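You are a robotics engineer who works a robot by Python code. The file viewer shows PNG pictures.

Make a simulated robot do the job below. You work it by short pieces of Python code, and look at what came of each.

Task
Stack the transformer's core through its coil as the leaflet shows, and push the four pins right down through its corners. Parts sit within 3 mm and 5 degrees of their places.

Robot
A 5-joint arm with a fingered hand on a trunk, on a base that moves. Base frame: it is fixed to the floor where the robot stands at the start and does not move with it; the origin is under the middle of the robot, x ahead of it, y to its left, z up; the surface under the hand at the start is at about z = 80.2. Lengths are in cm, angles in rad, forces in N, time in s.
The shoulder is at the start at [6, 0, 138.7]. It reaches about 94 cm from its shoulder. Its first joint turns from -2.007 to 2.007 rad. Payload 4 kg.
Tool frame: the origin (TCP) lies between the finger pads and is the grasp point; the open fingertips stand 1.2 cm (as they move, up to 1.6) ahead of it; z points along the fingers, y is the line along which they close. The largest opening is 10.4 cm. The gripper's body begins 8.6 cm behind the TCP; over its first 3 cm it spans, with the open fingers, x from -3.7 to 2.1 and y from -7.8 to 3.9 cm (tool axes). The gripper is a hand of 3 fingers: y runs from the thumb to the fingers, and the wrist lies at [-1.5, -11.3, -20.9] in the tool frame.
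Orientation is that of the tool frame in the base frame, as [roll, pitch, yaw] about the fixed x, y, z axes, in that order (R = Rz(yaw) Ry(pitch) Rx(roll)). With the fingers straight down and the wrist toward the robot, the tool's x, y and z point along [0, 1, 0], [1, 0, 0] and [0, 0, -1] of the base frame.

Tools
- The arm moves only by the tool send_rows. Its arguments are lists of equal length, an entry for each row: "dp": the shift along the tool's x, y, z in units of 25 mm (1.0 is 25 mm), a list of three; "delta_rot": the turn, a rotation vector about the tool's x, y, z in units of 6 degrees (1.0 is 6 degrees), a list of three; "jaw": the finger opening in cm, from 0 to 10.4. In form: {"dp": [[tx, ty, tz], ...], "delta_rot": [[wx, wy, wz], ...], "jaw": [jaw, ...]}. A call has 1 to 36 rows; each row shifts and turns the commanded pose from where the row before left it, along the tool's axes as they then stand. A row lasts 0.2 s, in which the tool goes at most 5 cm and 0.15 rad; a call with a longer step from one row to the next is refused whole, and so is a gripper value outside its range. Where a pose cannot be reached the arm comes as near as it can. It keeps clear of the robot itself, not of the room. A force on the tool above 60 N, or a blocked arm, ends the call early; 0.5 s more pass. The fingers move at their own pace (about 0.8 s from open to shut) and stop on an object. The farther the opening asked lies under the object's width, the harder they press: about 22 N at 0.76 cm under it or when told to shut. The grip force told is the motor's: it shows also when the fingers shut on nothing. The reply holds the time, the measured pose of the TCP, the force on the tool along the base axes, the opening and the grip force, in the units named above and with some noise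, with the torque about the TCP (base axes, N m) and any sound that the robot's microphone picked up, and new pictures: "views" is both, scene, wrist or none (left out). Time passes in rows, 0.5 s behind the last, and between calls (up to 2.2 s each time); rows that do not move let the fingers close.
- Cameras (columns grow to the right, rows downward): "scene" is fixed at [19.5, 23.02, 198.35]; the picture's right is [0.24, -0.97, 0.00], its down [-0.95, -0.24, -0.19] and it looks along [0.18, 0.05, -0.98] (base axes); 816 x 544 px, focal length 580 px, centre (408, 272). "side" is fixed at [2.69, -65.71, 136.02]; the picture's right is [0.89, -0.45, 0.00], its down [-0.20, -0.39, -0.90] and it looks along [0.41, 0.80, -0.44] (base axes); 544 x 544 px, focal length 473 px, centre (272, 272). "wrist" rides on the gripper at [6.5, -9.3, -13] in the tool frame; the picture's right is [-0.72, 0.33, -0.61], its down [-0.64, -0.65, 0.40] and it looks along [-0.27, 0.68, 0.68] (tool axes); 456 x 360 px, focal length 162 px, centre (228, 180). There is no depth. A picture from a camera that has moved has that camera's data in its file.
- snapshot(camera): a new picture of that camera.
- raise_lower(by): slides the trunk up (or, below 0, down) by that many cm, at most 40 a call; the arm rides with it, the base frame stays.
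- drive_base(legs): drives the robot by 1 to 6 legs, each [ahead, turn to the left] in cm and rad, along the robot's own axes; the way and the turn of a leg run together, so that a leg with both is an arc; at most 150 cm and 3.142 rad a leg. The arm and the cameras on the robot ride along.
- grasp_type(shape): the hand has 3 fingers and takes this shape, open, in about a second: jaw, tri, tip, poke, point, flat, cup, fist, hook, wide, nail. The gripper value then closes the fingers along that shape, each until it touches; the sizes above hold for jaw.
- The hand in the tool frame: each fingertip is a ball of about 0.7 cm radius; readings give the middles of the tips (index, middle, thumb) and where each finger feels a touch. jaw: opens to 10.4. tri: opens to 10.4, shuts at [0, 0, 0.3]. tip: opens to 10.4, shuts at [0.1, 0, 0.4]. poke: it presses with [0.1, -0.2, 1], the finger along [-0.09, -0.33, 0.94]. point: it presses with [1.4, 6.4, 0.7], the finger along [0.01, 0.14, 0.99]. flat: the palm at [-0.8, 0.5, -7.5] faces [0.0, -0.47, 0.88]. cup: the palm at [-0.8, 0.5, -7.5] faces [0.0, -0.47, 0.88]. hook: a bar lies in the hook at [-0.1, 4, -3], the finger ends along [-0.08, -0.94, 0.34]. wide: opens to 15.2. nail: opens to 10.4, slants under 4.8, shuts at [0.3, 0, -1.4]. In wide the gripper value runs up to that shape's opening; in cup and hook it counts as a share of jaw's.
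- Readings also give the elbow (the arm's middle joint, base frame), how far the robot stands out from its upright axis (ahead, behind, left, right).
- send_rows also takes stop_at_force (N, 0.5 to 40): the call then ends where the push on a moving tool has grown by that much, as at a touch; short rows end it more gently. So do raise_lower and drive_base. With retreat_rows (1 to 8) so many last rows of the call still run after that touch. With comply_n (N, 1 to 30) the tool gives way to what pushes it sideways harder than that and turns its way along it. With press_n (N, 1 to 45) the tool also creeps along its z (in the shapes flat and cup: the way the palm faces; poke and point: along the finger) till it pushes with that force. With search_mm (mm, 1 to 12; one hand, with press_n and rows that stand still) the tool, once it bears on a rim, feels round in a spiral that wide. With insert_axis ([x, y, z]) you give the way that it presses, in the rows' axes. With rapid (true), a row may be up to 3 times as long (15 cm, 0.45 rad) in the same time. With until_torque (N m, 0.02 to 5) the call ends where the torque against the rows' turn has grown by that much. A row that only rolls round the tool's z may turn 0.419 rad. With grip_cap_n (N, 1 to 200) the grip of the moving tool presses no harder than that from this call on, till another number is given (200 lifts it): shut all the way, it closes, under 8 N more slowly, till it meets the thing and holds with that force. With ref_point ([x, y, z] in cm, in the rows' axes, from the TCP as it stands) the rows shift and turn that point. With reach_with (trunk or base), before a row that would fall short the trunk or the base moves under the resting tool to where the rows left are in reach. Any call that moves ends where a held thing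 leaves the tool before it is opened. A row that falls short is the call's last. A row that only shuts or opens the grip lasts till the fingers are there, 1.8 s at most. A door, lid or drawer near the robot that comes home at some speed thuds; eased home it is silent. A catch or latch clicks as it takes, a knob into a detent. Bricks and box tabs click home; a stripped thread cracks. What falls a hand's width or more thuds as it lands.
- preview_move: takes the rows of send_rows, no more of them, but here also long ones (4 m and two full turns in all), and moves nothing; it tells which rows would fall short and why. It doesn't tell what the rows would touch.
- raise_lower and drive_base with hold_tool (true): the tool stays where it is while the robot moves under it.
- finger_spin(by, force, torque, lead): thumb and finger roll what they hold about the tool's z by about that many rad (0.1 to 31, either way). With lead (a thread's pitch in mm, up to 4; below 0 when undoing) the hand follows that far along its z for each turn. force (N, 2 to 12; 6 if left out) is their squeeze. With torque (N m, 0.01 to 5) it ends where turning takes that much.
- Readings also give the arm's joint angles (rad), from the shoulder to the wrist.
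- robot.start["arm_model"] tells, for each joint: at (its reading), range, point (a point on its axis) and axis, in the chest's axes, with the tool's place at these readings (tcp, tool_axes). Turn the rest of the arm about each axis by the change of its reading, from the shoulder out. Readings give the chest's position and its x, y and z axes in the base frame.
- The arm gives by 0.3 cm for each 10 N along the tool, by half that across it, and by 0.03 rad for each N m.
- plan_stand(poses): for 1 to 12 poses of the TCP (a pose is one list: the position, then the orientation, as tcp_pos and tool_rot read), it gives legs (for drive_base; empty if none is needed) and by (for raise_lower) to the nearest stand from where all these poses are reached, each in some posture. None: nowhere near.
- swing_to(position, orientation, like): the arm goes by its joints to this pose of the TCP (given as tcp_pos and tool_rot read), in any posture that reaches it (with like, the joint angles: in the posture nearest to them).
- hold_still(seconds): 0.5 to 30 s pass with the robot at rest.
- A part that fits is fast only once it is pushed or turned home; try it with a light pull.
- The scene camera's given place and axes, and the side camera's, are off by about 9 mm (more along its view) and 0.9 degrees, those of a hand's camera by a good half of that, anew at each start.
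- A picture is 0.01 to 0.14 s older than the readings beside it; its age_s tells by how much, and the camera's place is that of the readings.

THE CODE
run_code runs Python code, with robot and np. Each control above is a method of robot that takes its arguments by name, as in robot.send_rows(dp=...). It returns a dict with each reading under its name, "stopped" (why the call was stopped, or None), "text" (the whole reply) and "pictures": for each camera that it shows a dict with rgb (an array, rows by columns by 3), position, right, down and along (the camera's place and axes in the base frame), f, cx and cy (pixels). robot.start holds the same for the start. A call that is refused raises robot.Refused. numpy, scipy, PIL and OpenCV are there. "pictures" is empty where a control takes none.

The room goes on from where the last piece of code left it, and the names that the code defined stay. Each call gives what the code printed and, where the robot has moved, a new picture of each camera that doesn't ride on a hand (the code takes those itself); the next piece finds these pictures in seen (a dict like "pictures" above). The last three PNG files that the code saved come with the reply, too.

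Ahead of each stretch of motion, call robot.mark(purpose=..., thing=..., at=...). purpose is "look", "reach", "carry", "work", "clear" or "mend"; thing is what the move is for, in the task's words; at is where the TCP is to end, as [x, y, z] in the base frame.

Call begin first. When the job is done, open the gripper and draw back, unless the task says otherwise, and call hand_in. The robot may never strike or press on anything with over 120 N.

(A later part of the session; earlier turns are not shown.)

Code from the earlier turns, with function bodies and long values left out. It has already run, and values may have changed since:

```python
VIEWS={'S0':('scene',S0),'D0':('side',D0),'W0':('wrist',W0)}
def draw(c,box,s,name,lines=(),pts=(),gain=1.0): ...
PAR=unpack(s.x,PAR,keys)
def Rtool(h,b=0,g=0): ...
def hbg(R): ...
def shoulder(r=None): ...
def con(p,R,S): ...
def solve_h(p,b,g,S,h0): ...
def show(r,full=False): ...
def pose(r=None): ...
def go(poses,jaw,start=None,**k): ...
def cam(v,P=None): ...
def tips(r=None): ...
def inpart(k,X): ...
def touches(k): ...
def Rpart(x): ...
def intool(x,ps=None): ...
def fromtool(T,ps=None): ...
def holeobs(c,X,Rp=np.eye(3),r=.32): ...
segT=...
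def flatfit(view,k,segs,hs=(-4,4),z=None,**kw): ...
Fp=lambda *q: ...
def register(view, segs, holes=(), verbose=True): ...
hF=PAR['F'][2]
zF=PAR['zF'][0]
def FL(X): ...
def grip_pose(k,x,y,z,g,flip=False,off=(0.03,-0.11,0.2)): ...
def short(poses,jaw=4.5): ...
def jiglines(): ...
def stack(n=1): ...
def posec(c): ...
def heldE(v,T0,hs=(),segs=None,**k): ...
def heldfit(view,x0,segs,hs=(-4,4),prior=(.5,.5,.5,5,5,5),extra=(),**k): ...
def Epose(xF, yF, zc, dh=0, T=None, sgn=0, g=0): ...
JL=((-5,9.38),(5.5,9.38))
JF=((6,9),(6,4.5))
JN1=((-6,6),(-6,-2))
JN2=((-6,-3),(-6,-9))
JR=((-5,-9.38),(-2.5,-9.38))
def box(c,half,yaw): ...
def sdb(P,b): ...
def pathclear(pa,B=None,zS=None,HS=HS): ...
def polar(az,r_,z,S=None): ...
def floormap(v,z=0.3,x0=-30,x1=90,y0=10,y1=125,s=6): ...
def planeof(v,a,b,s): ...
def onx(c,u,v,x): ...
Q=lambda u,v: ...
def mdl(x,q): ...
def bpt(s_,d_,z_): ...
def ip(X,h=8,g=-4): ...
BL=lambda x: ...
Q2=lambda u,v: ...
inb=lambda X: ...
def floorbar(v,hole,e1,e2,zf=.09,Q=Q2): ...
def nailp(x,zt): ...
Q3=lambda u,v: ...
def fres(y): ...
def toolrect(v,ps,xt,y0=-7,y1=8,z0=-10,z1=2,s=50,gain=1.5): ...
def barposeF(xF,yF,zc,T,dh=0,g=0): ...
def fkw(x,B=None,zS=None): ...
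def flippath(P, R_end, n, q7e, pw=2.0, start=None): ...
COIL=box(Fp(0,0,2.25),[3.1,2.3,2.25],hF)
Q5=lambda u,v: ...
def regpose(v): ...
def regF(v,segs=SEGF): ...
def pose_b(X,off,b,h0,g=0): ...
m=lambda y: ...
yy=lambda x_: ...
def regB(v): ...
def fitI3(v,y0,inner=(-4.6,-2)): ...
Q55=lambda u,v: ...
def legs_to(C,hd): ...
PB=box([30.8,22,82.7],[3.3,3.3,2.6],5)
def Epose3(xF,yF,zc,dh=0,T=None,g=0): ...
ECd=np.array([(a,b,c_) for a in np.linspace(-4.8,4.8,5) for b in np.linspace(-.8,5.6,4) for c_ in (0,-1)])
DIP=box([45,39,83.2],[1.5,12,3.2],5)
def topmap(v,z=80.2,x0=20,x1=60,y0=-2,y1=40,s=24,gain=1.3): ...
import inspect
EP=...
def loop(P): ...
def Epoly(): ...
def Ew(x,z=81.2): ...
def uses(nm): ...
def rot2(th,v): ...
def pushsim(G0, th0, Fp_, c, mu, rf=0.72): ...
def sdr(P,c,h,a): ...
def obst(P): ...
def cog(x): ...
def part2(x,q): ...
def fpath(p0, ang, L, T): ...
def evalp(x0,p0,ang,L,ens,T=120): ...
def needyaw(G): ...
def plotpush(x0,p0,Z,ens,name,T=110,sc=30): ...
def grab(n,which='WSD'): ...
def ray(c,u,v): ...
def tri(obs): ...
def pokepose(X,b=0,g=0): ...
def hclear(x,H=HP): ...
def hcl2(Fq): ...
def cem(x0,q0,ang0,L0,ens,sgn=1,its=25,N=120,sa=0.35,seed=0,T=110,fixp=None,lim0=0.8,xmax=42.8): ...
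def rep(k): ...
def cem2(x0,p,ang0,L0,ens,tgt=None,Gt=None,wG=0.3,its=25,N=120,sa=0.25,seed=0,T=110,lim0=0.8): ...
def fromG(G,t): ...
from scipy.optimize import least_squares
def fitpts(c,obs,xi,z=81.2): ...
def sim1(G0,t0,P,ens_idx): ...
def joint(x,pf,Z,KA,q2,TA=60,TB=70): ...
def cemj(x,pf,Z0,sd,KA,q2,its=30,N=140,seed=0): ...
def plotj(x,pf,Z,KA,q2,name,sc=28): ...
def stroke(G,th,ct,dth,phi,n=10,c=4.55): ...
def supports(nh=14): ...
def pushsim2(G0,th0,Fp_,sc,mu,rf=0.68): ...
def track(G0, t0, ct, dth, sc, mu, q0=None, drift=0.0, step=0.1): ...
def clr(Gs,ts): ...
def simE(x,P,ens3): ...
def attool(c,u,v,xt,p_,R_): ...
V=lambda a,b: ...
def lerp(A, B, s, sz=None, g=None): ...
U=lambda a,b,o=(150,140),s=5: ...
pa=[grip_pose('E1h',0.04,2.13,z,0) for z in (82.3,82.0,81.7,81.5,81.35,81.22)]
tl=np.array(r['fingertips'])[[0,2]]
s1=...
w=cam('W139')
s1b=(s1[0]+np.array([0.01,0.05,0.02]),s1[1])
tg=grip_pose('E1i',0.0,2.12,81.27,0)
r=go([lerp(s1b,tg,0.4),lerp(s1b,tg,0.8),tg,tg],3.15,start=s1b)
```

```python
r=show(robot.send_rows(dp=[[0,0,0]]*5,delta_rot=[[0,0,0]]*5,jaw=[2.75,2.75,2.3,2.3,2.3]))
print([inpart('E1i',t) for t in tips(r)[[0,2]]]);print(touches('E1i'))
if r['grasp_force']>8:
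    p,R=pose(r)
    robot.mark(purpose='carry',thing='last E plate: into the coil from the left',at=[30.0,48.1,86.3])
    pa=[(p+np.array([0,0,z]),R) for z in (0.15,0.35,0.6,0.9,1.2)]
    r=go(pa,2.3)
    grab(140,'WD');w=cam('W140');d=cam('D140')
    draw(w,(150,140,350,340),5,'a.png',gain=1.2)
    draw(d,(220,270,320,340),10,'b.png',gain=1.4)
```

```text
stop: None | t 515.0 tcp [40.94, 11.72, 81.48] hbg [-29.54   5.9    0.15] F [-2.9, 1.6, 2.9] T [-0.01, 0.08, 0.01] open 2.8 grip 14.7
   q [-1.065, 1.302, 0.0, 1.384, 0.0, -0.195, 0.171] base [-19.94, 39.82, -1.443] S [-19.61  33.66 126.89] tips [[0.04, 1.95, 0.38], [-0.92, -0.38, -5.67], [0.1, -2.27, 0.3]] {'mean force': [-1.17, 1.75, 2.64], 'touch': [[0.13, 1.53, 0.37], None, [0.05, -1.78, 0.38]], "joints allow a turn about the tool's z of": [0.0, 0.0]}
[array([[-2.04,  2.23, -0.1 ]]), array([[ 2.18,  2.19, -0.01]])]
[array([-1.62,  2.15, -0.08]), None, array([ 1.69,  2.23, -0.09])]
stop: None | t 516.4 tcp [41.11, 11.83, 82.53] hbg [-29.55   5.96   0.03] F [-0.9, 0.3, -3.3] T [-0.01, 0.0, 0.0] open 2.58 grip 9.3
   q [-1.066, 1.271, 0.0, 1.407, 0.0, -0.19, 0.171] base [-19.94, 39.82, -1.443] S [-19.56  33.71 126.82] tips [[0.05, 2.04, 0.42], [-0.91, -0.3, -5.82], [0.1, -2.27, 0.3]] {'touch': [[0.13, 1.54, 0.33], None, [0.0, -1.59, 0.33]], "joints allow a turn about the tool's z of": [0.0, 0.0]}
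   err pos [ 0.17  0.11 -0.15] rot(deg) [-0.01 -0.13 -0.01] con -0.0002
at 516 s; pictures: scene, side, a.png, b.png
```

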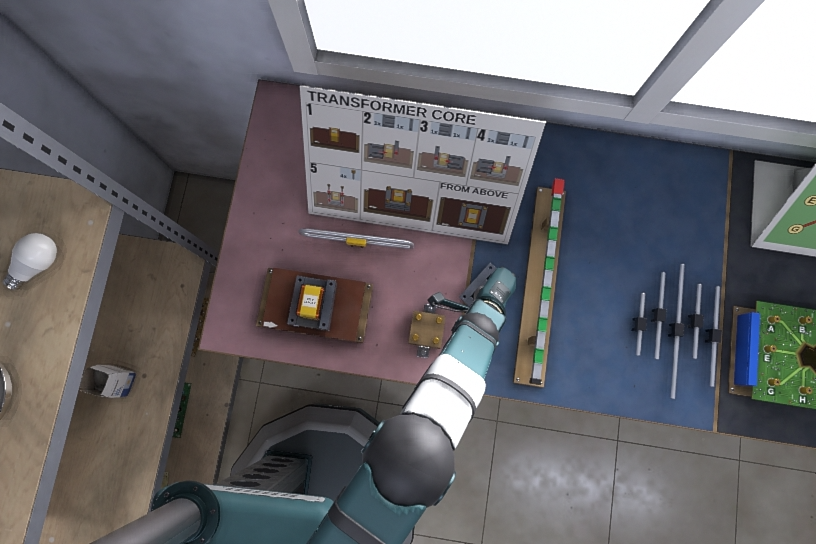

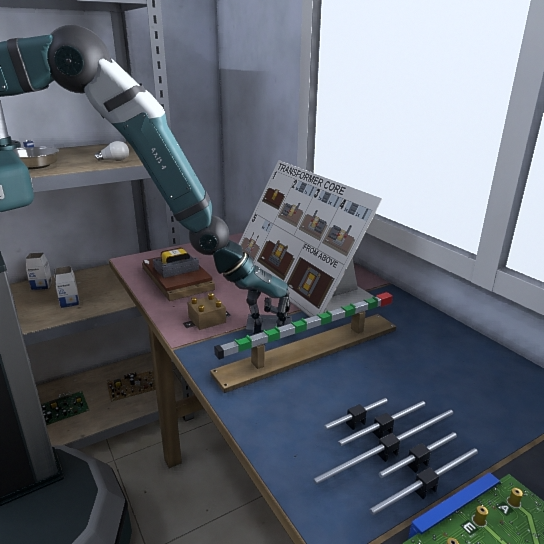

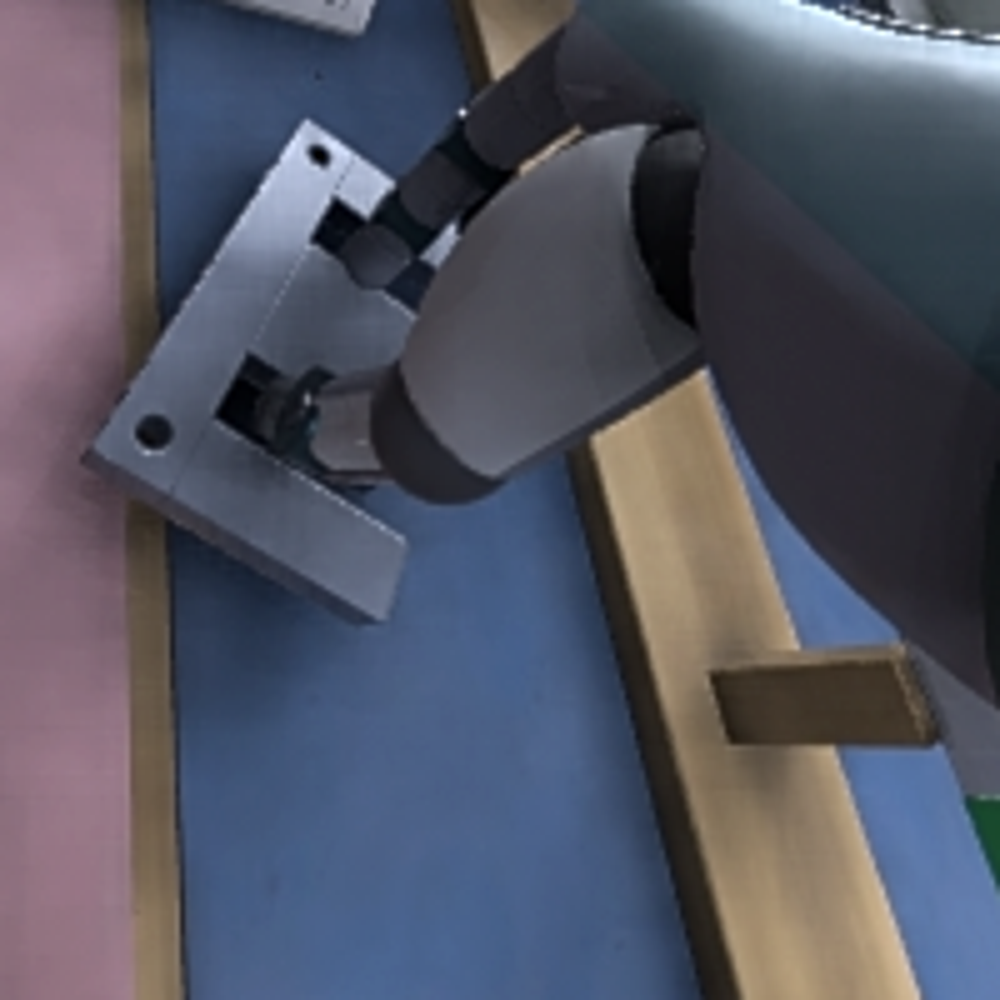

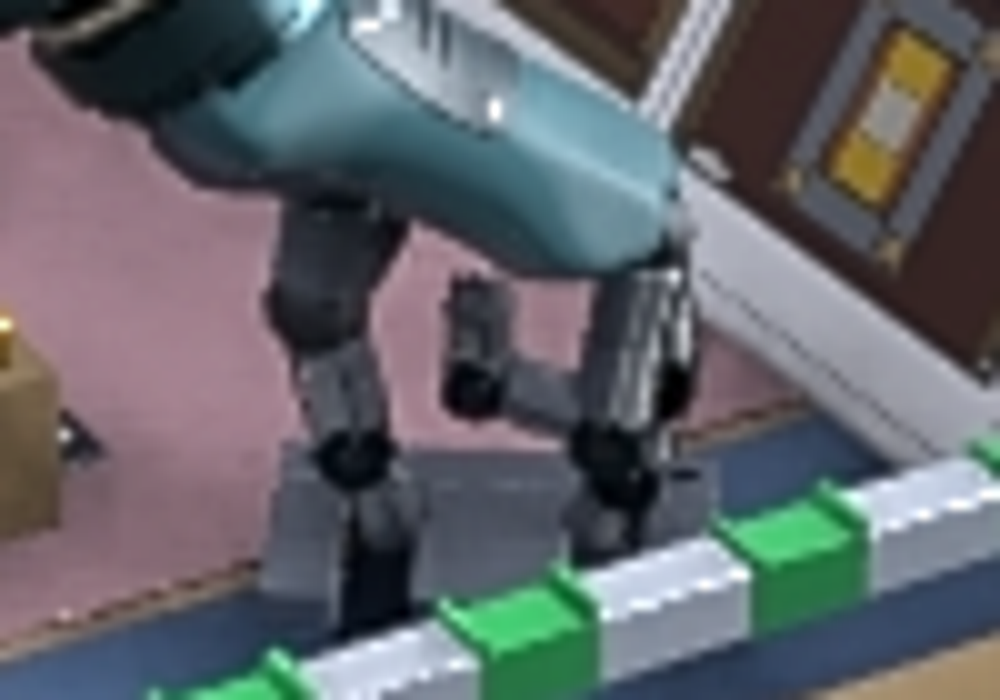

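```python
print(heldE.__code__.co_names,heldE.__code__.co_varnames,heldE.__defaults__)
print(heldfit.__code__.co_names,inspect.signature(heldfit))
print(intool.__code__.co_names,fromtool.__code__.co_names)
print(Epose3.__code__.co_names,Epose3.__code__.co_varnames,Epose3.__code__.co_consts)
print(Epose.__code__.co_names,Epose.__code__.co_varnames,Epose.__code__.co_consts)
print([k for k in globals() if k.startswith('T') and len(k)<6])
s139=posec(VIEWS['W139'][1])
T0=intool(np.array([42.0,13.78,81.2,150.37,0,0]),(s139[0]+np.array([0,-0.05,-0.12]),s139[1]));print(T0)
```

```text
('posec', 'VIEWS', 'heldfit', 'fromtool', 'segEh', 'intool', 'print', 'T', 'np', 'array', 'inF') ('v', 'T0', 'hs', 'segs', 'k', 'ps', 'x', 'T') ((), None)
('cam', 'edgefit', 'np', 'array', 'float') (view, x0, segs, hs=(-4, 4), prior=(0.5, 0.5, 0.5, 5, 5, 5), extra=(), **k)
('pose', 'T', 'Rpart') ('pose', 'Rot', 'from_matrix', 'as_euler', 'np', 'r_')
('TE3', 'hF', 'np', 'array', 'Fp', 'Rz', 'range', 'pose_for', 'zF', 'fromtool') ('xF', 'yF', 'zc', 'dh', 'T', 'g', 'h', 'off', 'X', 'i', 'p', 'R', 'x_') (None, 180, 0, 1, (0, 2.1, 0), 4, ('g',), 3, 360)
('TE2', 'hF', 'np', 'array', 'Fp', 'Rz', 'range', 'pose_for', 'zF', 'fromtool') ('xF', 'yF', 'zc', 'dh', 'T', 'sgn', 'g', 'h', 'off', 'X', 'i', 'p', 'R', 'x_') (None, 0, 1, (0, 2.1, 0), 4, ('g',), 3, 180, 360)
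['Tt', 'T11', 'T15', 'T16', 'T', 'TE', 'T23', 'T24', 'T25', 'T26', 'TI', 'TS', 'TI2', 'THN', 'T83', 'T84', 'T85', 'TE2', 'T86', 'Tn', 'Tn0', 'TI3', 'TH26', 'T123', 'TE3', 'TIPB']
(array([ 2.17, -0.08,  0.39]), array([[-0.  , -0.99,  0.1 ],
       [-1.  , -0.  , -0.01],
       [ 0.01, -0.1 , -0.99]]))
at 516 s; pictures: none, as the robot has not moved
```

```python
T140=heldE('W140',T0,hs=(-4,4),segs=segT[:6]+[segT[7]])
if isinstance(T140,tuple) and len(T140)==2 and np.shape(T140[1])==(3,3): TT=T140
else: TT=T140[0] if np.shape(T140[0][1])==(3,3) else T140[1]
def Tinfo(T,tl=None):
    tl=np.array(r['fingertips'])[[0,2]] if tl is None else tl
    print('T',T[0],'tips in part',[T[1].T@(t-T[0]) for t in tl])
Tinfo(TT);Tinfo(T0)
for k in ('TE2','T83','T84','T85','T123','TE3'):
    print(k,globals()[k][0],(globals()[k][1].T@(np.array([0,0,.35])-globals()[k][0])))
s140=posec(VIEWS['W140'][1]);print(fromtool(TT,s140))
```

```text
fit [42.321, 13.669, 82.062, 151.121, 0.803, -0.159] +- [0.02 0.02 0.06 0.13 0.59 0.37]
 seg res [-0.11, -0.21, -0.05, 0.15, 0.33, 0.08, -0.1] [array([ 0.02, -0.02]), array([0.01, 0.03])]
W140 T [2.23 0.07 0.68] pinch [0.19 2.26 0.08] inF [  9.74 -31.73  -1.14 -33.08   0.8   -0.16]
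Traceback (most recent call last):
  File "code287", line 2, in <module>
    if isinstance(T140,tuple) and len(T140)==2 and np.shape(T140[1])==(3,3): TT=T140
                                                   ~~~~~~~~^^^^^^^^^
ValueError: setting an array element with a sequence. The requested array has an inhomogeneous shape after 2 dimensions. The detected shape was (2, 3) + inhomogeneous part.
at 516 s; pictures: none, as the robot has not moved
```

```python
TT=[a for a in T140 if isinstance(a,tuple)][0]
def Tinfo(T,tl=None):
    tl=np.array(r['fingertips'])[[0,2]] if tl is None else tl
    print('T',T[0],'tips in part',[T[1].T@(t-T[0]) for t in tl])
Tinfo(TT);Tinfo(T0)
for k in ('TE2','T83','T84','T85','T86','T123','TE3'):
    try: print(k,globals()[k][0],(globals()[k][1].T@(np.array([0,0,.35])-globals()[k][0])))
    except Exception as e: print(k,e)
s140=posec(VIEWS['W140'][1]);print(s140[0],fromtool(TT,s140))
for v in ('W138','W140'):
    c=cam(v);ps=posec(VIEWS[v][1])
    print(v,[holeobs(c,ps[0]+ps[1]@(TT[0]+TT[1]@np.array([h,0,0]))) for h in(-4,4)])
```

```text
T [2.23 0.07 0.68] tips in part [array([-1.95,  2.22,  0.01]), array([2.36, 2.14, 0.13])]
T [ 2.17 -0.08  0.39] tips in part [array([-2.12,  2.1 , -0.26]), array([ 2.19,  2.06, -0.1 ])]
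TE2 [-2.08  0.09  0.12] [-0.1   2.09  0.07]
T83 [-2.06  0.09  0.04] [-0.05  2.09 -0.06]
T84 [-2.07  0.12  0.25] [-0.1   2.07  0.14]
T85 [-2.09  0.07  0.  ] [-0.11  2.12  0.07]
T86 [-2.25  0.23  0.4 ] [-0.22  2.22  0.34]
T123 [-2.01  0.29 -0.18] [-0.26  2.08  0.16]
TE3 [-2.01  0.04 -0.48] [-0.01  2.17 -0.13]
[41.14 11.71 82.51] [ 42.32  13.67  82.06 151.12   0.8   -0.16]
W138 [array([215.49, 171.71]), array([181.58, 227.7 ])]
W140 [array([213.94, 171.08]), array([180.93, 226.41])]
at 516 s; pictures: none, as the robot has not moved
```

```python
print(hF,zF,Fp(0,6.5,3))
TE4=(np.array([2.20,0.0,0.55]),TT[1])
def Epose4(xF,yF,zc,dh=0,T=None,b=None):
    T=TE4 if T is None else T
    X=np.array(Fp(xF,yF,zc),float).ravel();pt=T[0]+T[1]@np.array([0,2.15,0]);S=shoulder()
    def mk(v):
        Rm=Rtool(*v);return X-Rm@pt,Rm
    def f(v):
        p_,Rm=mk(v);ax=Rm@T[1][:,0];yaw=np.degrees(np.arctan2(-ax[1],-ax[0]))
        return [con(p_,Rm,S)*100,(yaw-hF-dh) if b is None else v[1]-b,np.degrees(ax[2])]
    s=least_squares(f,[hF,8,0]);return mk(s.x)
def Einfo(x,T=None):
    T=TE4 if T is None else T
    Rp=x[1]@T[1];o=x[0]+x[1]@T[0]
    f=lambda q:np.array(FL(o+Rp@np.array(q,float))).ravel()
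    return dict(hbg=hbg(x[1]),pinch=f((0,2.15,0)),tipbot=f((0,5.6,-1)),near=f((4,0,0)),far=f((-4,0,0)),legtilt=np.degrees(np.arcsin(Rp[2,1])).round(1))
for y in (7,6.3,5,3.5): print(y,Epose4(0,y,3.15)[0],Einfo(Epose4(0,y,3.15)))
print(Einfo(Epose4(0,7,7,b=6)))
print(COIL,DIP)
```

```text
4.1671134264179575 83.18952319338821 [29.81 51.09 86.2 ]
7 [29.76 51.47 86.63] {'hbg': array([ 3.61, 10.43, -0.08]), 'pinch': array([0.  , 7.  , 3.15]), 'tipbot': array([-0.  ,  3.62,  1.93]), 'near': array([-4.  ,  9.15,  3.29]), 'far': array([4.  , 9.14, 3.29]), 'legtilt': np.float64(-3.7)}
6.3 [29.81 50.77 86.63] {'hbg': array([ 3.61,  9.87, -0.09]), 'pinch': array([0.  , 6.3 , 3.15]), 'tipbot': array([-0.  ,  2.91,  1.96]), 'near': array([-4.  ,  8.45,  3.27]), 'far': array([4.  , 8.44, 3.27]), 'legtilt': np.float64(-3.2)}
5 [29.91 49.48 86.64] {'hbg': array([ 3.61,  8.83, -0.1 ]), 'pinch': array([-0.  ,  5.  ,  3.15]), 'tipbot': array([-0.  ,  1.59,  2.02]), 'near': array([-4.  ,  7.15,  3.23]), 'far': array([4.  , 7.15, 3.23]), 'legtilt': np.float64(-2.1)}
3.5 [30.02 47.99 86.64] {'hbg': array([ 3.62,  7.63, -0.11]), 'pinch': array([-0.  ,  3.5 ,  3.15]), 'tipbot': array([-0.  ,  0.07,  2.09]), 'near': array([-4.  ,  5.65,  3.18]), 'far': array([4.  , 5.65, 3.18]), 'legtilt': np.float64(-0.9)}
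{'hbg': array([ 9.66,  6.  , -0.12]), 'pinch': array([0., 7., 7.]), 'tipbot': array([0.36, 3.56, 6.04]), 'near': array([-4.2 ,  8.72,  6.97]), 'far': array([3.75, 9.56, 6.97]), 'legtilt': np.float64(0.7)}
(array([30.29, 44.61, 85.45]), array([3.1 , 2.3 , 2.25]), array([[ 1.  , -0.07,  0.  ],
       [ 0.07,  1.  ,  0.  ],
       [ 0.  ,  0.  ,  1.  ]])) (array([45. , 39. , 83.2]), array([ 1.5, 12. ,  3.2]), array([[ 1.  , -0.09,  0.  ],
       [ 0.09,  1.  ,  0.  ],
       [ 0.  ,  0.  ,  1.  ]]))
at 516 s; pictures: none, as the robot has not moved
```

```python
from scipy.interpolate import PchipInterpolator
p,R=pose();h0,b0,g0=hbg(R)
end=Epose4(0,6.9,3.75);he,be,ge=hbg(end[1])
f1=np.array(Fp(0.5,5.2,0)).ravel();f2=np.array(Fp(0.05,6.9,0)).ravel()
W=np.array([p,p+[0,0.3,1.6],[40.8,14.2,86.8],[39.8,19.5,88.8],[37.2,29,89.9],[33.5,40,90.25],[31.3,46.2,90.25],[f1[0],f1[1],90.15],[f2[0],f2[1],89.2],end[0]])
sW=np.r_[0,np.cumsum(np.linalg.norm(np.diff(W,axis=0),axis=1))];cs_=PchipInterpolator(sW,W)
# speed profile: gentle start, slower in the last bend
ss=[0.];
while ss[-1]<sW[-1]:
    s=ss[-1];v=min(2.7,0.45+0.95*np.sqrt(s),0.35+0.55*np.sqrt(max(sW[-1]-s,0))); ss.append(s+v)
ss=np.array(ss)*sW[-1]/ss[-1]
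pa=[];S=shoulder()
for s in ss[1:]:
    pp=cs_(s);u=np.clip((s-(sW[-1]-22))/20,0,1);u=u*u*(3-2*u);b_=b0+(be-b0)*u;g_=g0+(ge-g0)*min(1,s/10)
    pa.append((pp,Rtool(solve_h(pp,b_,g_,S,np.degrees(np.arctan2(pp[1]-S[1],pp[0]-S[0]))-9),b_,g_)))
pa[-1]=end
STK=box(np.array(Fp(0,0,1.0)).ravel(),(4.8,4,1.0),hF);STK3=box(np.array(Fp(0,-3.2,2.5)).ravel(),(4.8,.8,.5),hF)
def Eclr(x,T=None,bs=None):
    T=TE4 if T is None else T
    P=x[0]+(T[0]+ECd@T[1].T)@x[1].T
    return [round(float(sdb(P,b).min()),2) for b in (bs or (COIL,PB,DIP,STK,STK3))]
print(len(pa),np.min([Eclr(a) for a in pa],0),[Eclr(a)[0] for a in pa[-14:]])
print(short(pa,2.3))
print(np.round(np.diff(ss),2))
```

```text
23 [0.95 2.29 2.17 0.53 2.61] [8.86, 6.46, 4.1, 1.92, 1.29, 1.28, 1.22, 1.1, 1.06, 0.98, 0.95, 1.33, 1.24, 1.16]
None
[0.45 1.08 1.62 2.13 2.62 2.68 2.68 2.68 2.68 2.68 2.68 2.68 2.68 2.6  2.42 2.24 2.05 1.86 1.66 1.46 1.24 1.   0.69]
at 516 s; pictures: scene, side
```

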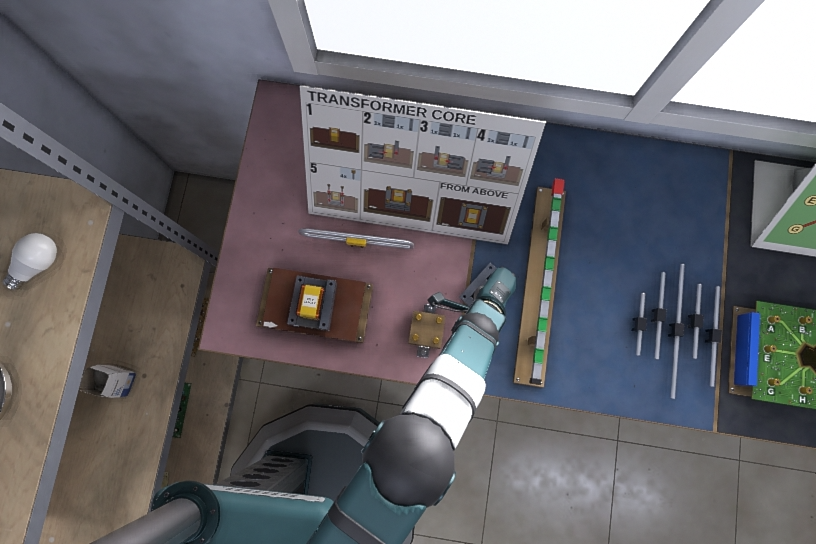

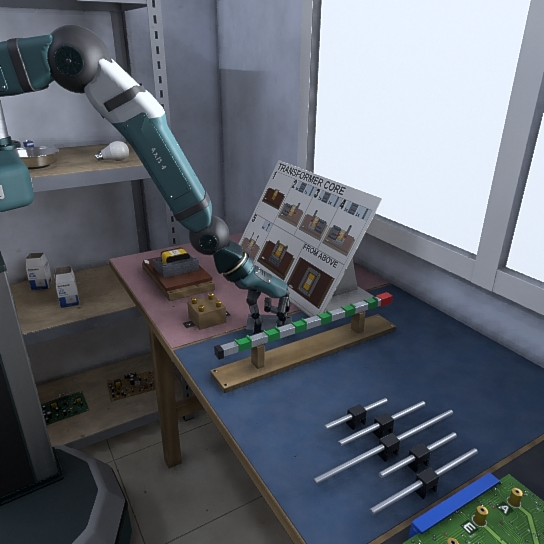

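```python
end=Epose4(0,7.0,4.1);he,be,ge=hbg(end[1])
f1=np.array(Fp(0.4,5.5,0)).ravel();f2=np.array(Fp(0.03,7.1,0)).ravel()
W=np.array([p,p+[0,0.3,1.6],[40.8,14.2,86.8],[39.8,19.5,88.9],[37.2,29,90.2],[33.5,40,90.6],[31.3,46.2,90.6],[f1[0],f1[1],90.5],[f2[0],f2[1],89.5],end[0]])
sW=np.r_[0,np.cumsum(np.linalg.norm(np.diff(W,axis=0),axis=1))];cs_=PchipInterpolator(sW,W)
ss=[0.]
while ss[-1]<sW[-1]:
    s=ss[-1];v=min(2.7,0.45+0.95*np.sqrt(s),0.35+0.55*np.sqrt(max(sW[-1]-s,0))); ss.append(s+v)
ss=np.array(ss)*sW[-1]/ss[-1]
pa=[]
for s in ss[1:]:
    pp=cs_(s);u=np.clip((s-(sW[-1]-22))/20,0,1);u=u*u*(3-2*u);b_=b0+(be-b0)*u;g_=g0+(ge-g0)*min(1,s/10)
    pa.append((pp,Rtool(solve_h(pp,b_,g_,S,np.degrees(np.arctan2(pp[1]-S[1],pp[0]-S[0]))-9),b_,g_)))
pa[-1]=end
print(np.min([Eclr(a) for a in pa],0))
robot.mark(purpose='carry',thing='last E plate: over the coil to its left side',at=list(np.round(end[0],2)))
r=go(pa,2.3)
grab(141,'WSD');w=cam('W141');d=cam('D141')
draw(w,(130,130,370,350),4.5,'a.png',gain=1.2)
draw(d,(120,210,230,300),9,'b.png',gain=1.4)
```

```text
[1.26 2.36 2.38 0.88 2.96]
stop: None | t 521.5 tcp [29.77, 51.44, 87.54] hbg [ 3.56 10.43 -0.03] F [1.0, -1.1, -3.0] T [-0.02, -0.01, 0.06] open 2.54 grip 9.3
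   q [-1.744, 0.995, 0.0, 1.981, 0.0, -0.503, 0.297] base [-19.94, 39.82, -1.443] S [-19.55  33.73 126.82] tips [[-0.02, 2.09, 0.43], [-0.91, -0.3, -5.82], [0.1, -2.27, 0.3]] {'touch': [[-0.02, 1.51, 0.36], None, [0.1, -1.59, 0.25]], "joints allow a turn about the tool's z of": [0.0, 0.0]}
   err pos [ 0.01 -0.03 -0.04] rot(deg) [-0.01  0.05 -0.05] con 0.0
at 521 s; pictures: scene, side, a.png, b.png
```

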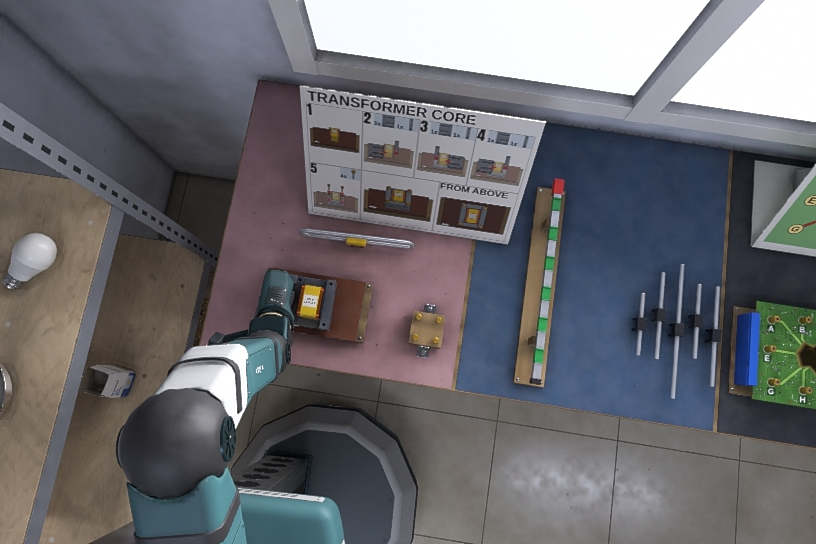

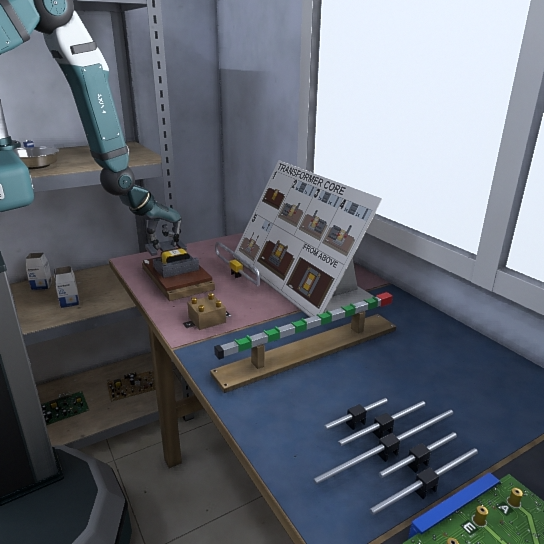

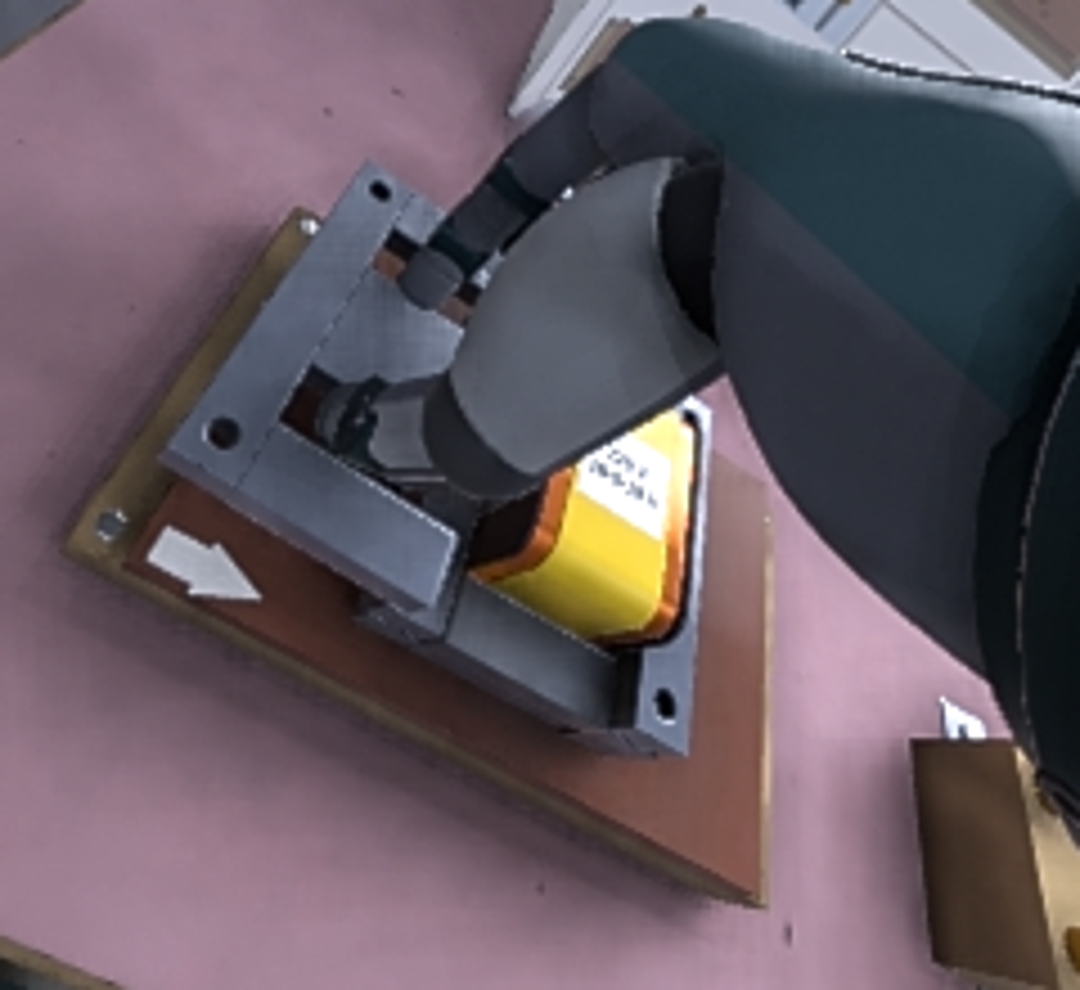

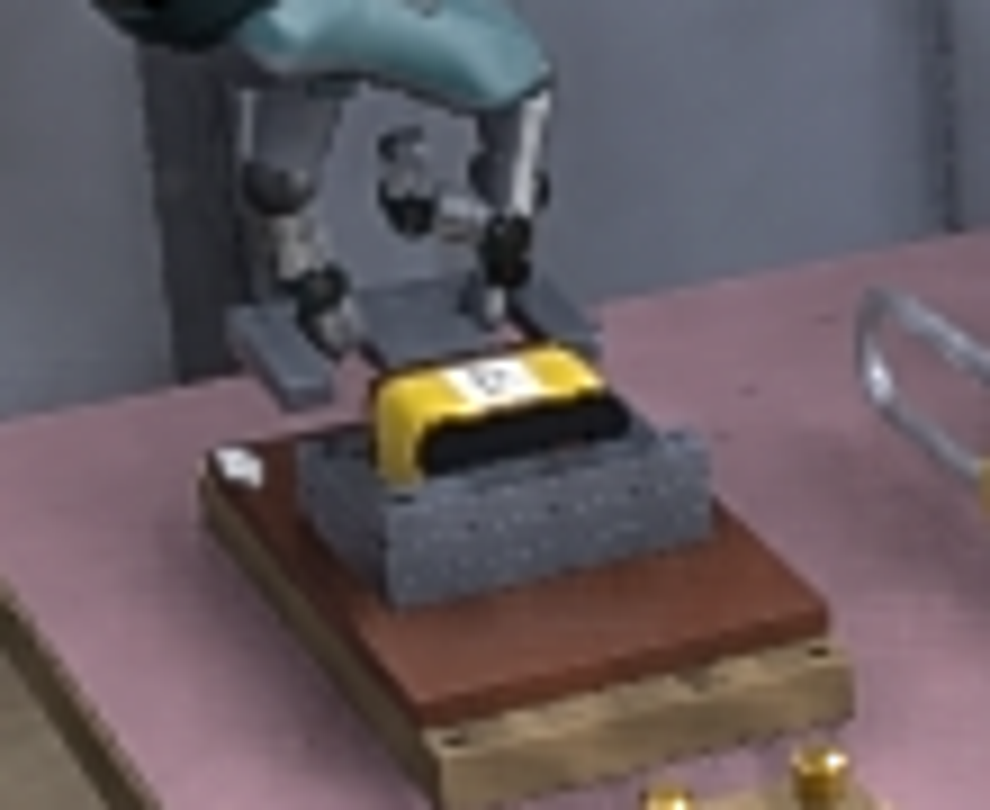

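```python
print(JL,JF,JN1,JN2,JR)
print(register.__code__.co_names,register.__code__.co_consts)
draw(w,(130,130,370,350),4.5,'a.png',lines=list(jiglines())+list(stack(2)),gain=1.2)
T141=heldE('W141',TT,hs=(-4,4),segs=segT[:6]+[segT[7]])
```

```text
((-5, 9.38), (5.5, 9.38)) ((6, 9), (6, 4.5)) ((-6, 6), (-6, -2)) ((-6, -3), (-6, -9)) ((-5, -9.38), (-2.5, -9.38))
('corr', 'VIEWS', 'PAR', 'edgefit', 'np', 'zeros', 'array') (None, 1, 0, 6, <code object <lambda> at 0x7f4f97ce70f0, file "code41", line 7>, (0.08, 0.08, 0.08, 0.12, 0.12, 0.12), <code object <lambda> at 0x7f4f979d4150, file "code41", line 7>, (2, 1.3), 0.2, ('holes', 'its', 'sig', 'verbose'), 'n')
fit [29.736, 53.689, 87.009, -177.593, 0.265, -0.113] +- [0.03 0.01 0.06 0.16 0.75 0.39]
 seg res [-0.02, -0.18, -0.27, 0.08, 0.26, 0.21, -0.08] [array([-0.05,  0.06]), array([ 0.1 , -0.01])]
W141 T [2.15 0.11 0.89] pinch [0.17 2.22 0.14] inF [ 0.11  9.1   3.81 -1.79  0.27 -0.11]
at 521 s; pictures: a.png
```

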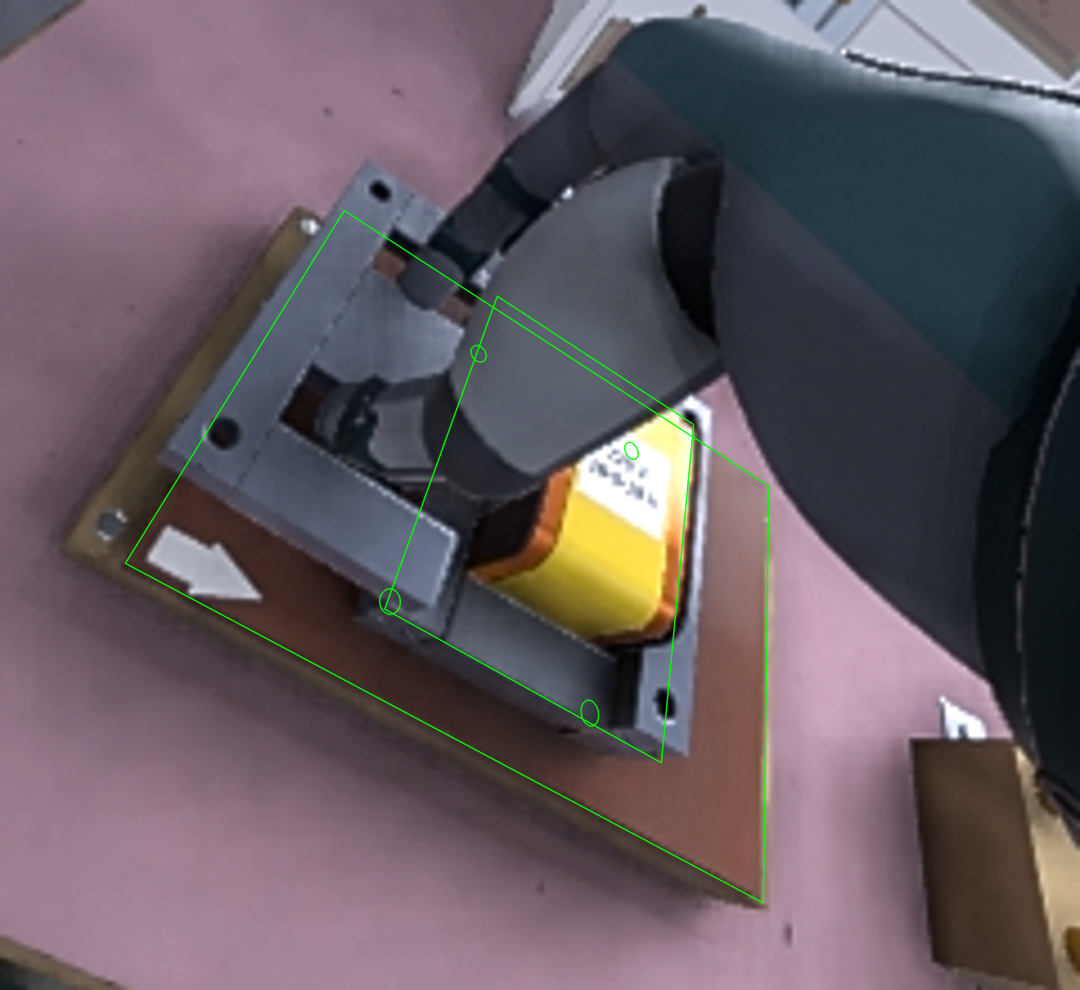

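```python
segL=[((-6,8.8),(-6,2)),((-6,1.5),(-6,-9)),((-5.5,-9.38),(5,-9.38)),((-5.85,9.38),(-4.6,9.38)),((-4.8,2.2,2),(-4.8,-2.0,2)),((-4.5,-4.03,3),(4.3,-3.95,3))]
register('W141',segL,holes=[(-3.95,-3.23,3)])
w=cam('W141')
T141=heldE('W141',TT,hs=(-4,4),segs=segT[:6]+[segT[7]])
xE=[a for a in T141 if not isinstance(a,tuple)][0];print(xE)
def partP(xE,q):
    Rp=Rpart(xE);return np.array(xE[:3])+Rp@np.array(q,float)
def rptE(xE):
    for nm,q in (('near hole',(4,0,0)),('far hole',(-4,0,0)),('pinch',(0,2.15,0)),('c tip',(0,5.6,0)),('near tip in',(3.2,5.6,0))):
        print('  ',nm,np.array(FL(partP(xE,q))).ravel())
rptE(xE)
def Eline3(xE):
    P=np.vstack([EP,EP[:1]]);return [np.array([partP(xE,(a,b,z)) for a,b in P]) for z in (0,)]
def Frect(x0,x1,y0,y1,z): return np.array([np.array(Fp(a,b,z)).ravel() for a,b in((x0,y0),(x1,y0),(x1,y1),(x0,y1),(x0,y0))])
draw(w,(160,200,310,320),7,'a.png',lines=Eline3(xE)+[Frect(-4.8,-3.2,-2.4,2.4,2),Frect(-4.8,4.8,2.4,4,2),Frect(-4.75,4.85,-4.0,-2.4,3)],gain=1.3)
```

```text
fit [0.225, -0.042, -0.085, 0.023, 0.07, 0.949] +- [0.05 0.04 0.03 0.11 0.11 0.1 ]
 seg res [-0.44, -0.09, -0.09, -0.09, 0.32, 0.02] [array([0.04, 0.07])]
fit [29.828, 53.581, 87.214, -178.307, -0.279, 0.099] +- [0.02 0.01 0.05 0.16 0.71 0.38]
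 seg res [-0.03, -0.18, -0.26, 0.08, 0.24, 0.2, -0.07] [array([-0.06,  0.07]), array([ 0.08, -0.  ])]
W141 T [2.07 0.2  0.67] pinch [ 0.23  2.11 -0.04] inF [ 0.2   8.98  4.01 -2.51 -0.28  0.1 ]
[  29.83   53.58   87.21 -178.31   -0.28    0.1 ]
   near hole [-3.8   9.16  4.01]
   far hole [4.2  8.81 4.02]
   pinch [0.1  6.84 4.  ]
   c tip [-0.05  3.39  3.99]
   near tip in [-3.24  3.53  3.98]
at 521 s; pictures: a.png
```

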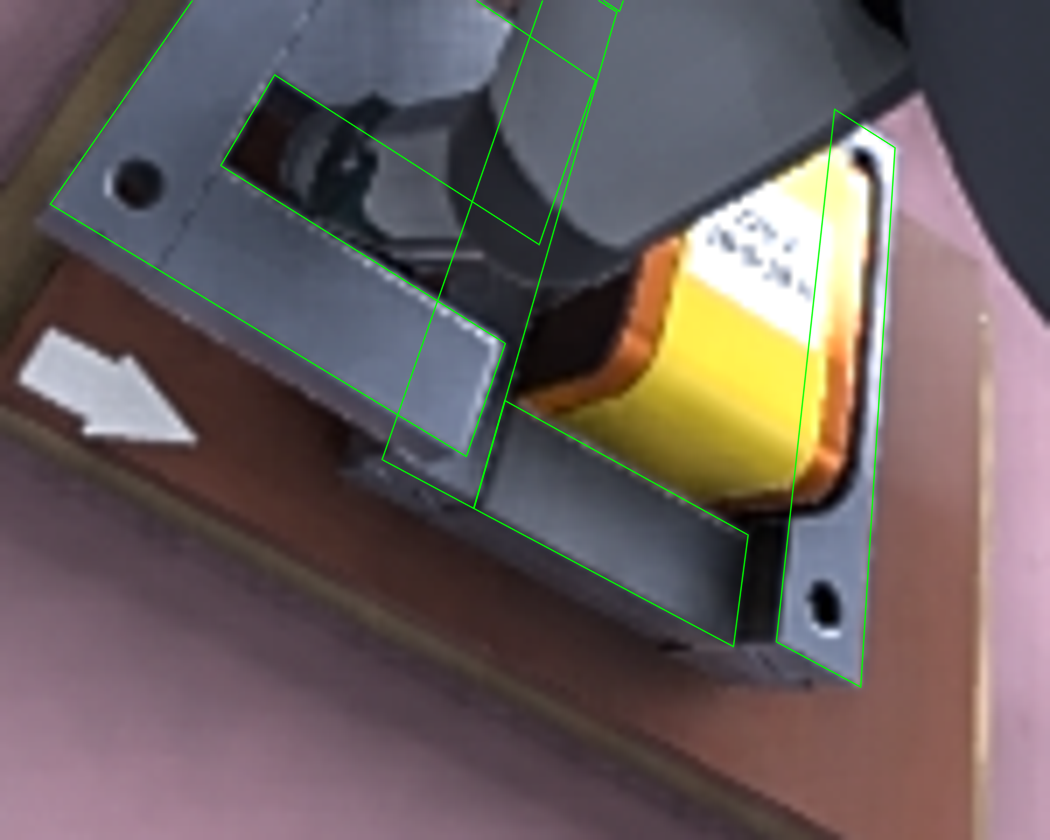

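```python
Ta=[a for a in T141 if isinstance(a,tuple)][0]
s1=posec(VIEWS['W141'][1])
tg=Epose4(0.0,6.2,3.17,dh=-0.3,T=Ta);print(Einfo(s1,Ta));print(Einfo(tg,Ta))
pa=[lerp(s1,tg,s,sz) for s,sz in ((0.25,0.15),(0.55,0.42),(0.82,0.7),(1,0.9))]+[tg]
robot.mark(purpose='carry',thing='last E plate: into the coil from the left',at=list(np.round(Epose4(0,3.5,3.05,T=Ta)[0],2)))
r=go(pa,2.3,start=s1)
def lookE(n,T0):
    grab(n,'WD');v='W%d'%n
    register(v,segL,holes=[(-3.95,-3.23,3)],verbose=False)
    o=heldE(v,T0,hs=(-4,4),segs=segT[:6]+[segT[7]],verbose=False)
    T=[a for a in o if isinstance(a,tuple)][0];xE=[a for a in o if not isinstance(a,tuple)][0];rptE(xE);print('  reg',PAR['n'+v])
    draw(cam(v),(160,190,320,320),6.5,'a.png',lines=Eline3(xE)+[Frect(-4.8,-3.2,-2.4,2.4,2),Frect(-4.75,4.85,-4.0,-2.4,3)],gain=1.3)
    draw(cam(v),(160,190,320,320),6.5,'b.png',gain=1.6)
    return T,xE,posec(VIEWS[v][1])
Tb,xE,s2=lookE(142,Ta)
```

```text
{'hbg': array([ 3.6 , 10.46, -0.06]), 'pinch': array([0.1 , 6.84, 4.  ]), 'tipbot': array([-0.04,  3.39,  2.99]), 'near': array([-3.8 ,  9.16,  4.01]), 'far': array([4.2 , 8.81, 4.02]), 'legtilt': np.float64(-0.3)}
{'hbg': array([5.77, 8.24, 0.11]), 'pinch': array([0.  , 6.2 , 3.17]), 'tipbot': array([-0.02,  2.72,  2.29]), 'near': array([-3.99,  8.37,  3.1 ]), 'far': array([4.01, 8.33, 3.1 ]), 'legtilt': np.float64(1.9)}
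stop: None | t 522.8 tcp [29.73, 50.86, 86.65] hbg [5.69 8.48 0.03] F [-0.3, 1.4, -3.6] T [0.01, 0.04, -0.03] open 2.59 grip 8.8
   q [-1.735, 1.014, 0.0, 1.967, 0.0, -0.501, 0.241] base [-19.94, 39.82, -1.443] S [-19.54  33.73 126.82] tips [[-0.02, 2.09, 0.43], [-0.91, -0.3, -5.82], [0.01, -2.21, 0.3]] {'touch': [[-0.03, 1.48, 0.48], None, [0.01, -1.68, 0.26]], "joints allow a turn about the tool's z of": [0.0, 0.0]}
   err pos [ 0.02  0.08 -0.01] rot(deg) [ 0.24 -0.05 -0.08] con 0.0019
W142 T [2.04 0.06 0.74] pinch [0.12 2.09 0.04] inF [-0.07  8.27  3.08  0.57  1.81  1.76]
   near hole [-4.07  8.23  2.95]
   far hole [3.93 8.31 3.2 ]
   pinch [-0.05  6.12  3.14]
   c tip [-0.02  2.67  3.25]
   near tip in [-3.22  2.64  3.16]
  reg [ 0.02  0.26 -0.04  0.64  0.63  1.16]
at 523 s; pictures: scene, side, a.png, b.png
```

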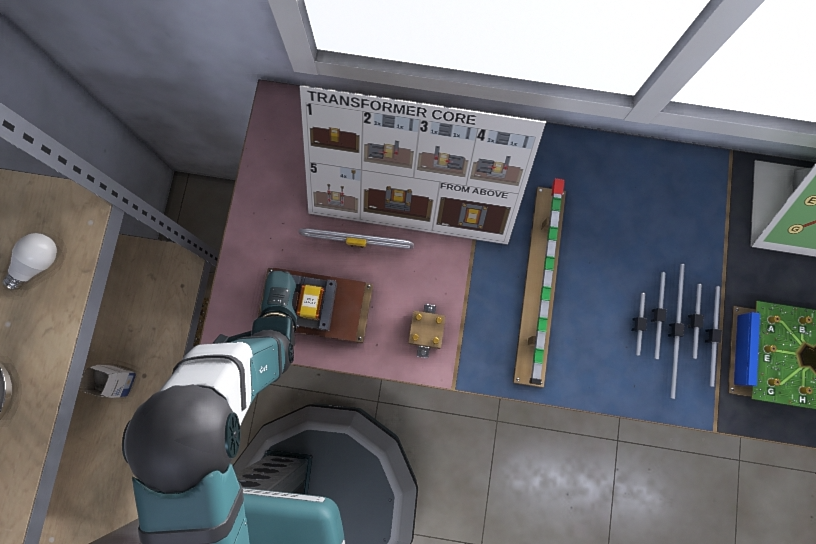

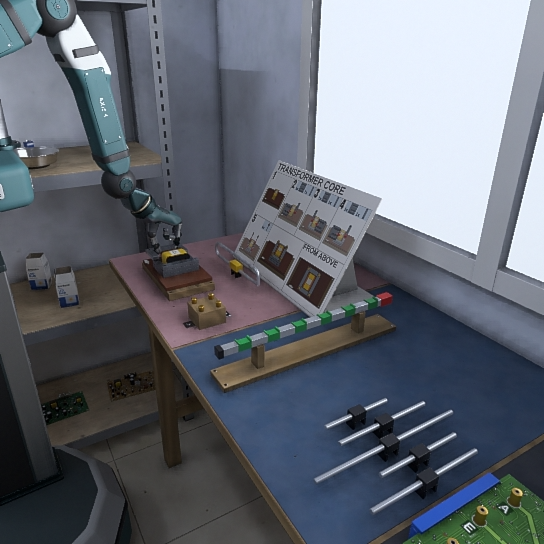

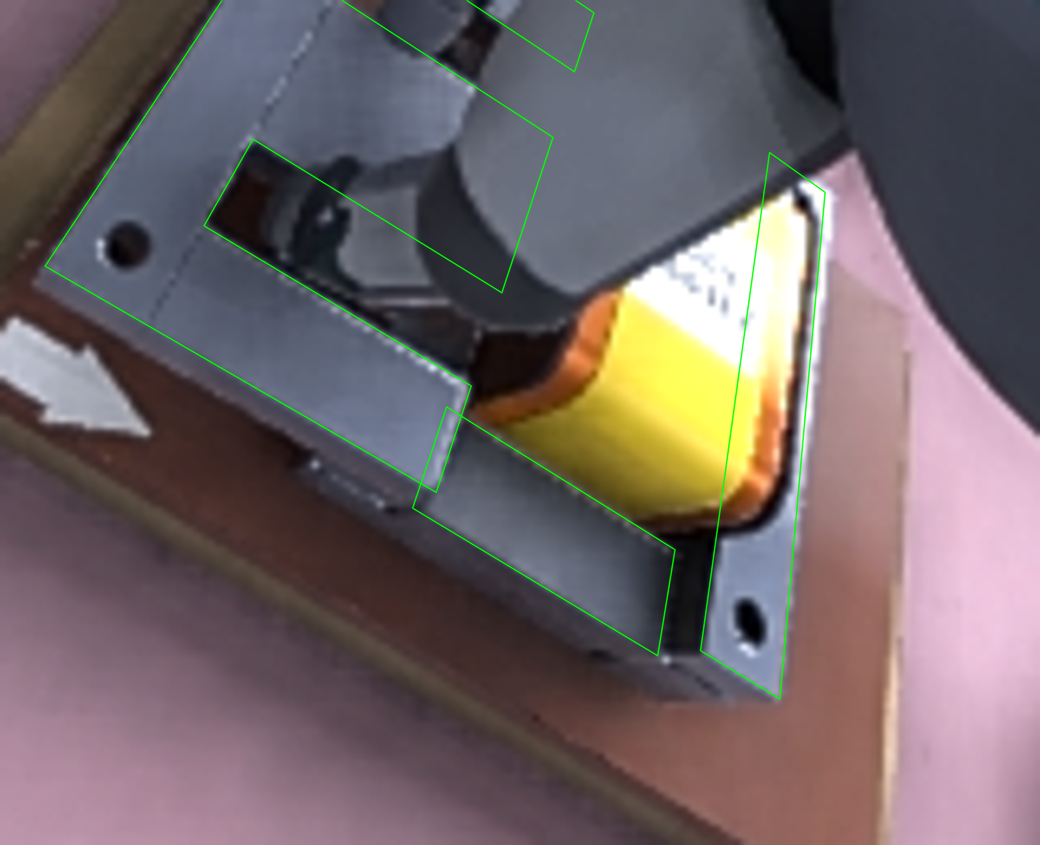

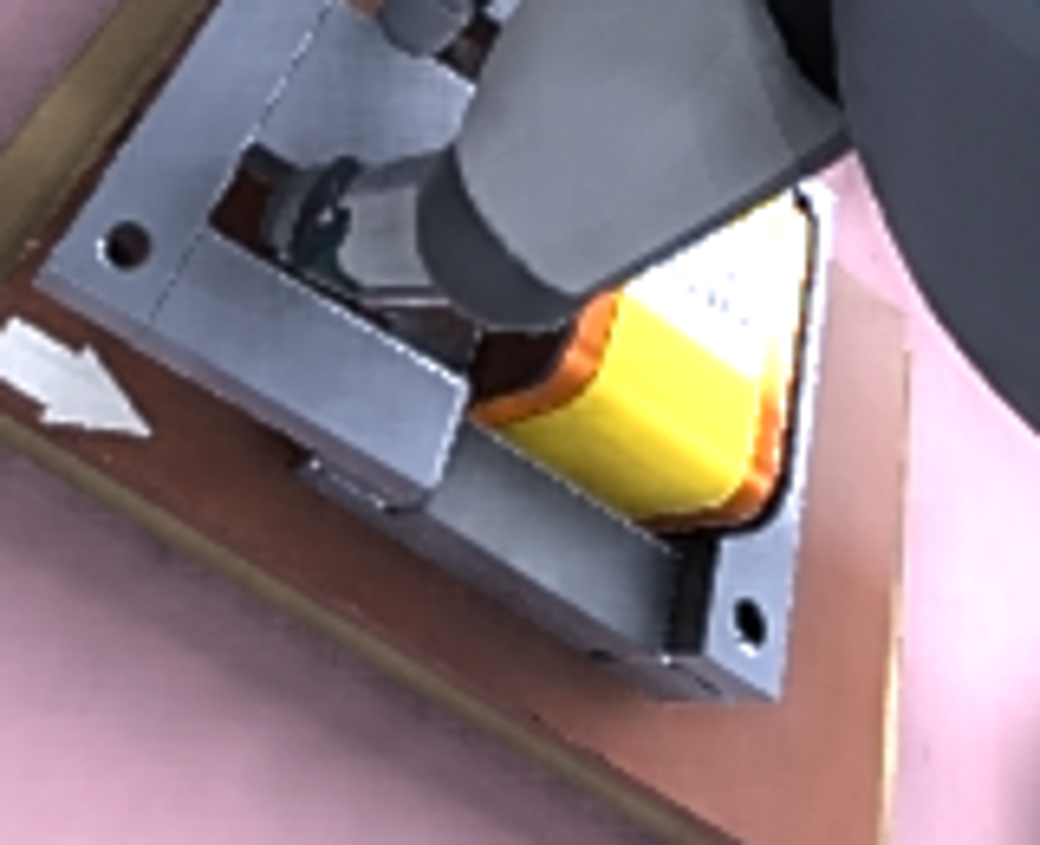

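```python
keep=PAR.pop('nW142')
o=heldE('W142',Tb,hs=(-4,4),segs=segT[:6]+[segT[7]]);xr=[a for a in o if not isinstance(a,tuple)][0];rptE(xr)
Tr=[a for a in o if isinstance(a,tuple)][0]
w=cam('W142')
draw(w,(130,190,320,345),5.5,'a.png',lines=list(jiglines())+Eline3(xr)+[Frect(-4.8,-3.2,-2.4,2.4,2),Frect(-4.75,4.85,-4.0,-2.4,3)],gain=1.5)
d=cam('D142')
draw(d,(135,225,205,285),14,'b.png',lines=Eline3(xr)+[Frect(-4.8,4.8,-4,4,2),Frect(-4.75,4.85,-4.0,-2.4,3)],gain=1.5)
PAR['nW142']=keep
for v in ('W140','W141','W142'):
    c=cam(v);ps=posec(VIEWS[v][1]);k_=PAR.pop('n'+v,None);c=cam(v)
    print(v,[holeobs(c,ps[0]+ps[1]@(TT[0]+TT[1]@np.array([h,0,0]))) for h in(-4,4)])
    if k_ is not None: PAR['n'+v]=k_
```

```text
fit [29.536, 52.992, 86.198, -174.402, 2.415, 0.73] +- [0.03 0.01 0.05 0.16 0.7  0.43]
 seg res [-0.1, -0.17, -0.18, 0.09, 0.26, 0.33, -0.07] [array([-0.09,  0.03]), array([-0.  , -0.04])]
W142 T [ 2.18 -0.01  0.84] pinch [0.09 2.23 0.09] inF [-0.14  8.42  3.    1.4   2.41  0.73]
   near hole [-4.13  8.32  2.95]
   far hole [3.86 8.52 3.05]
   pinch [-0.08  6.27  3.09]
   c tip [-0.    2.82  3.23]
   near tip in [-3.2   2.75  3.19]
W140 [array([213.94, 171.08]), array([180.93, 226.41])]
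W141 [array([214.51, 172.54]), array([179.8 , 226.29])]
W142 [array([213.93, 172.21]), array([179.7 , 227.75])]
at 523 s; pictures: a.png, b.png
```

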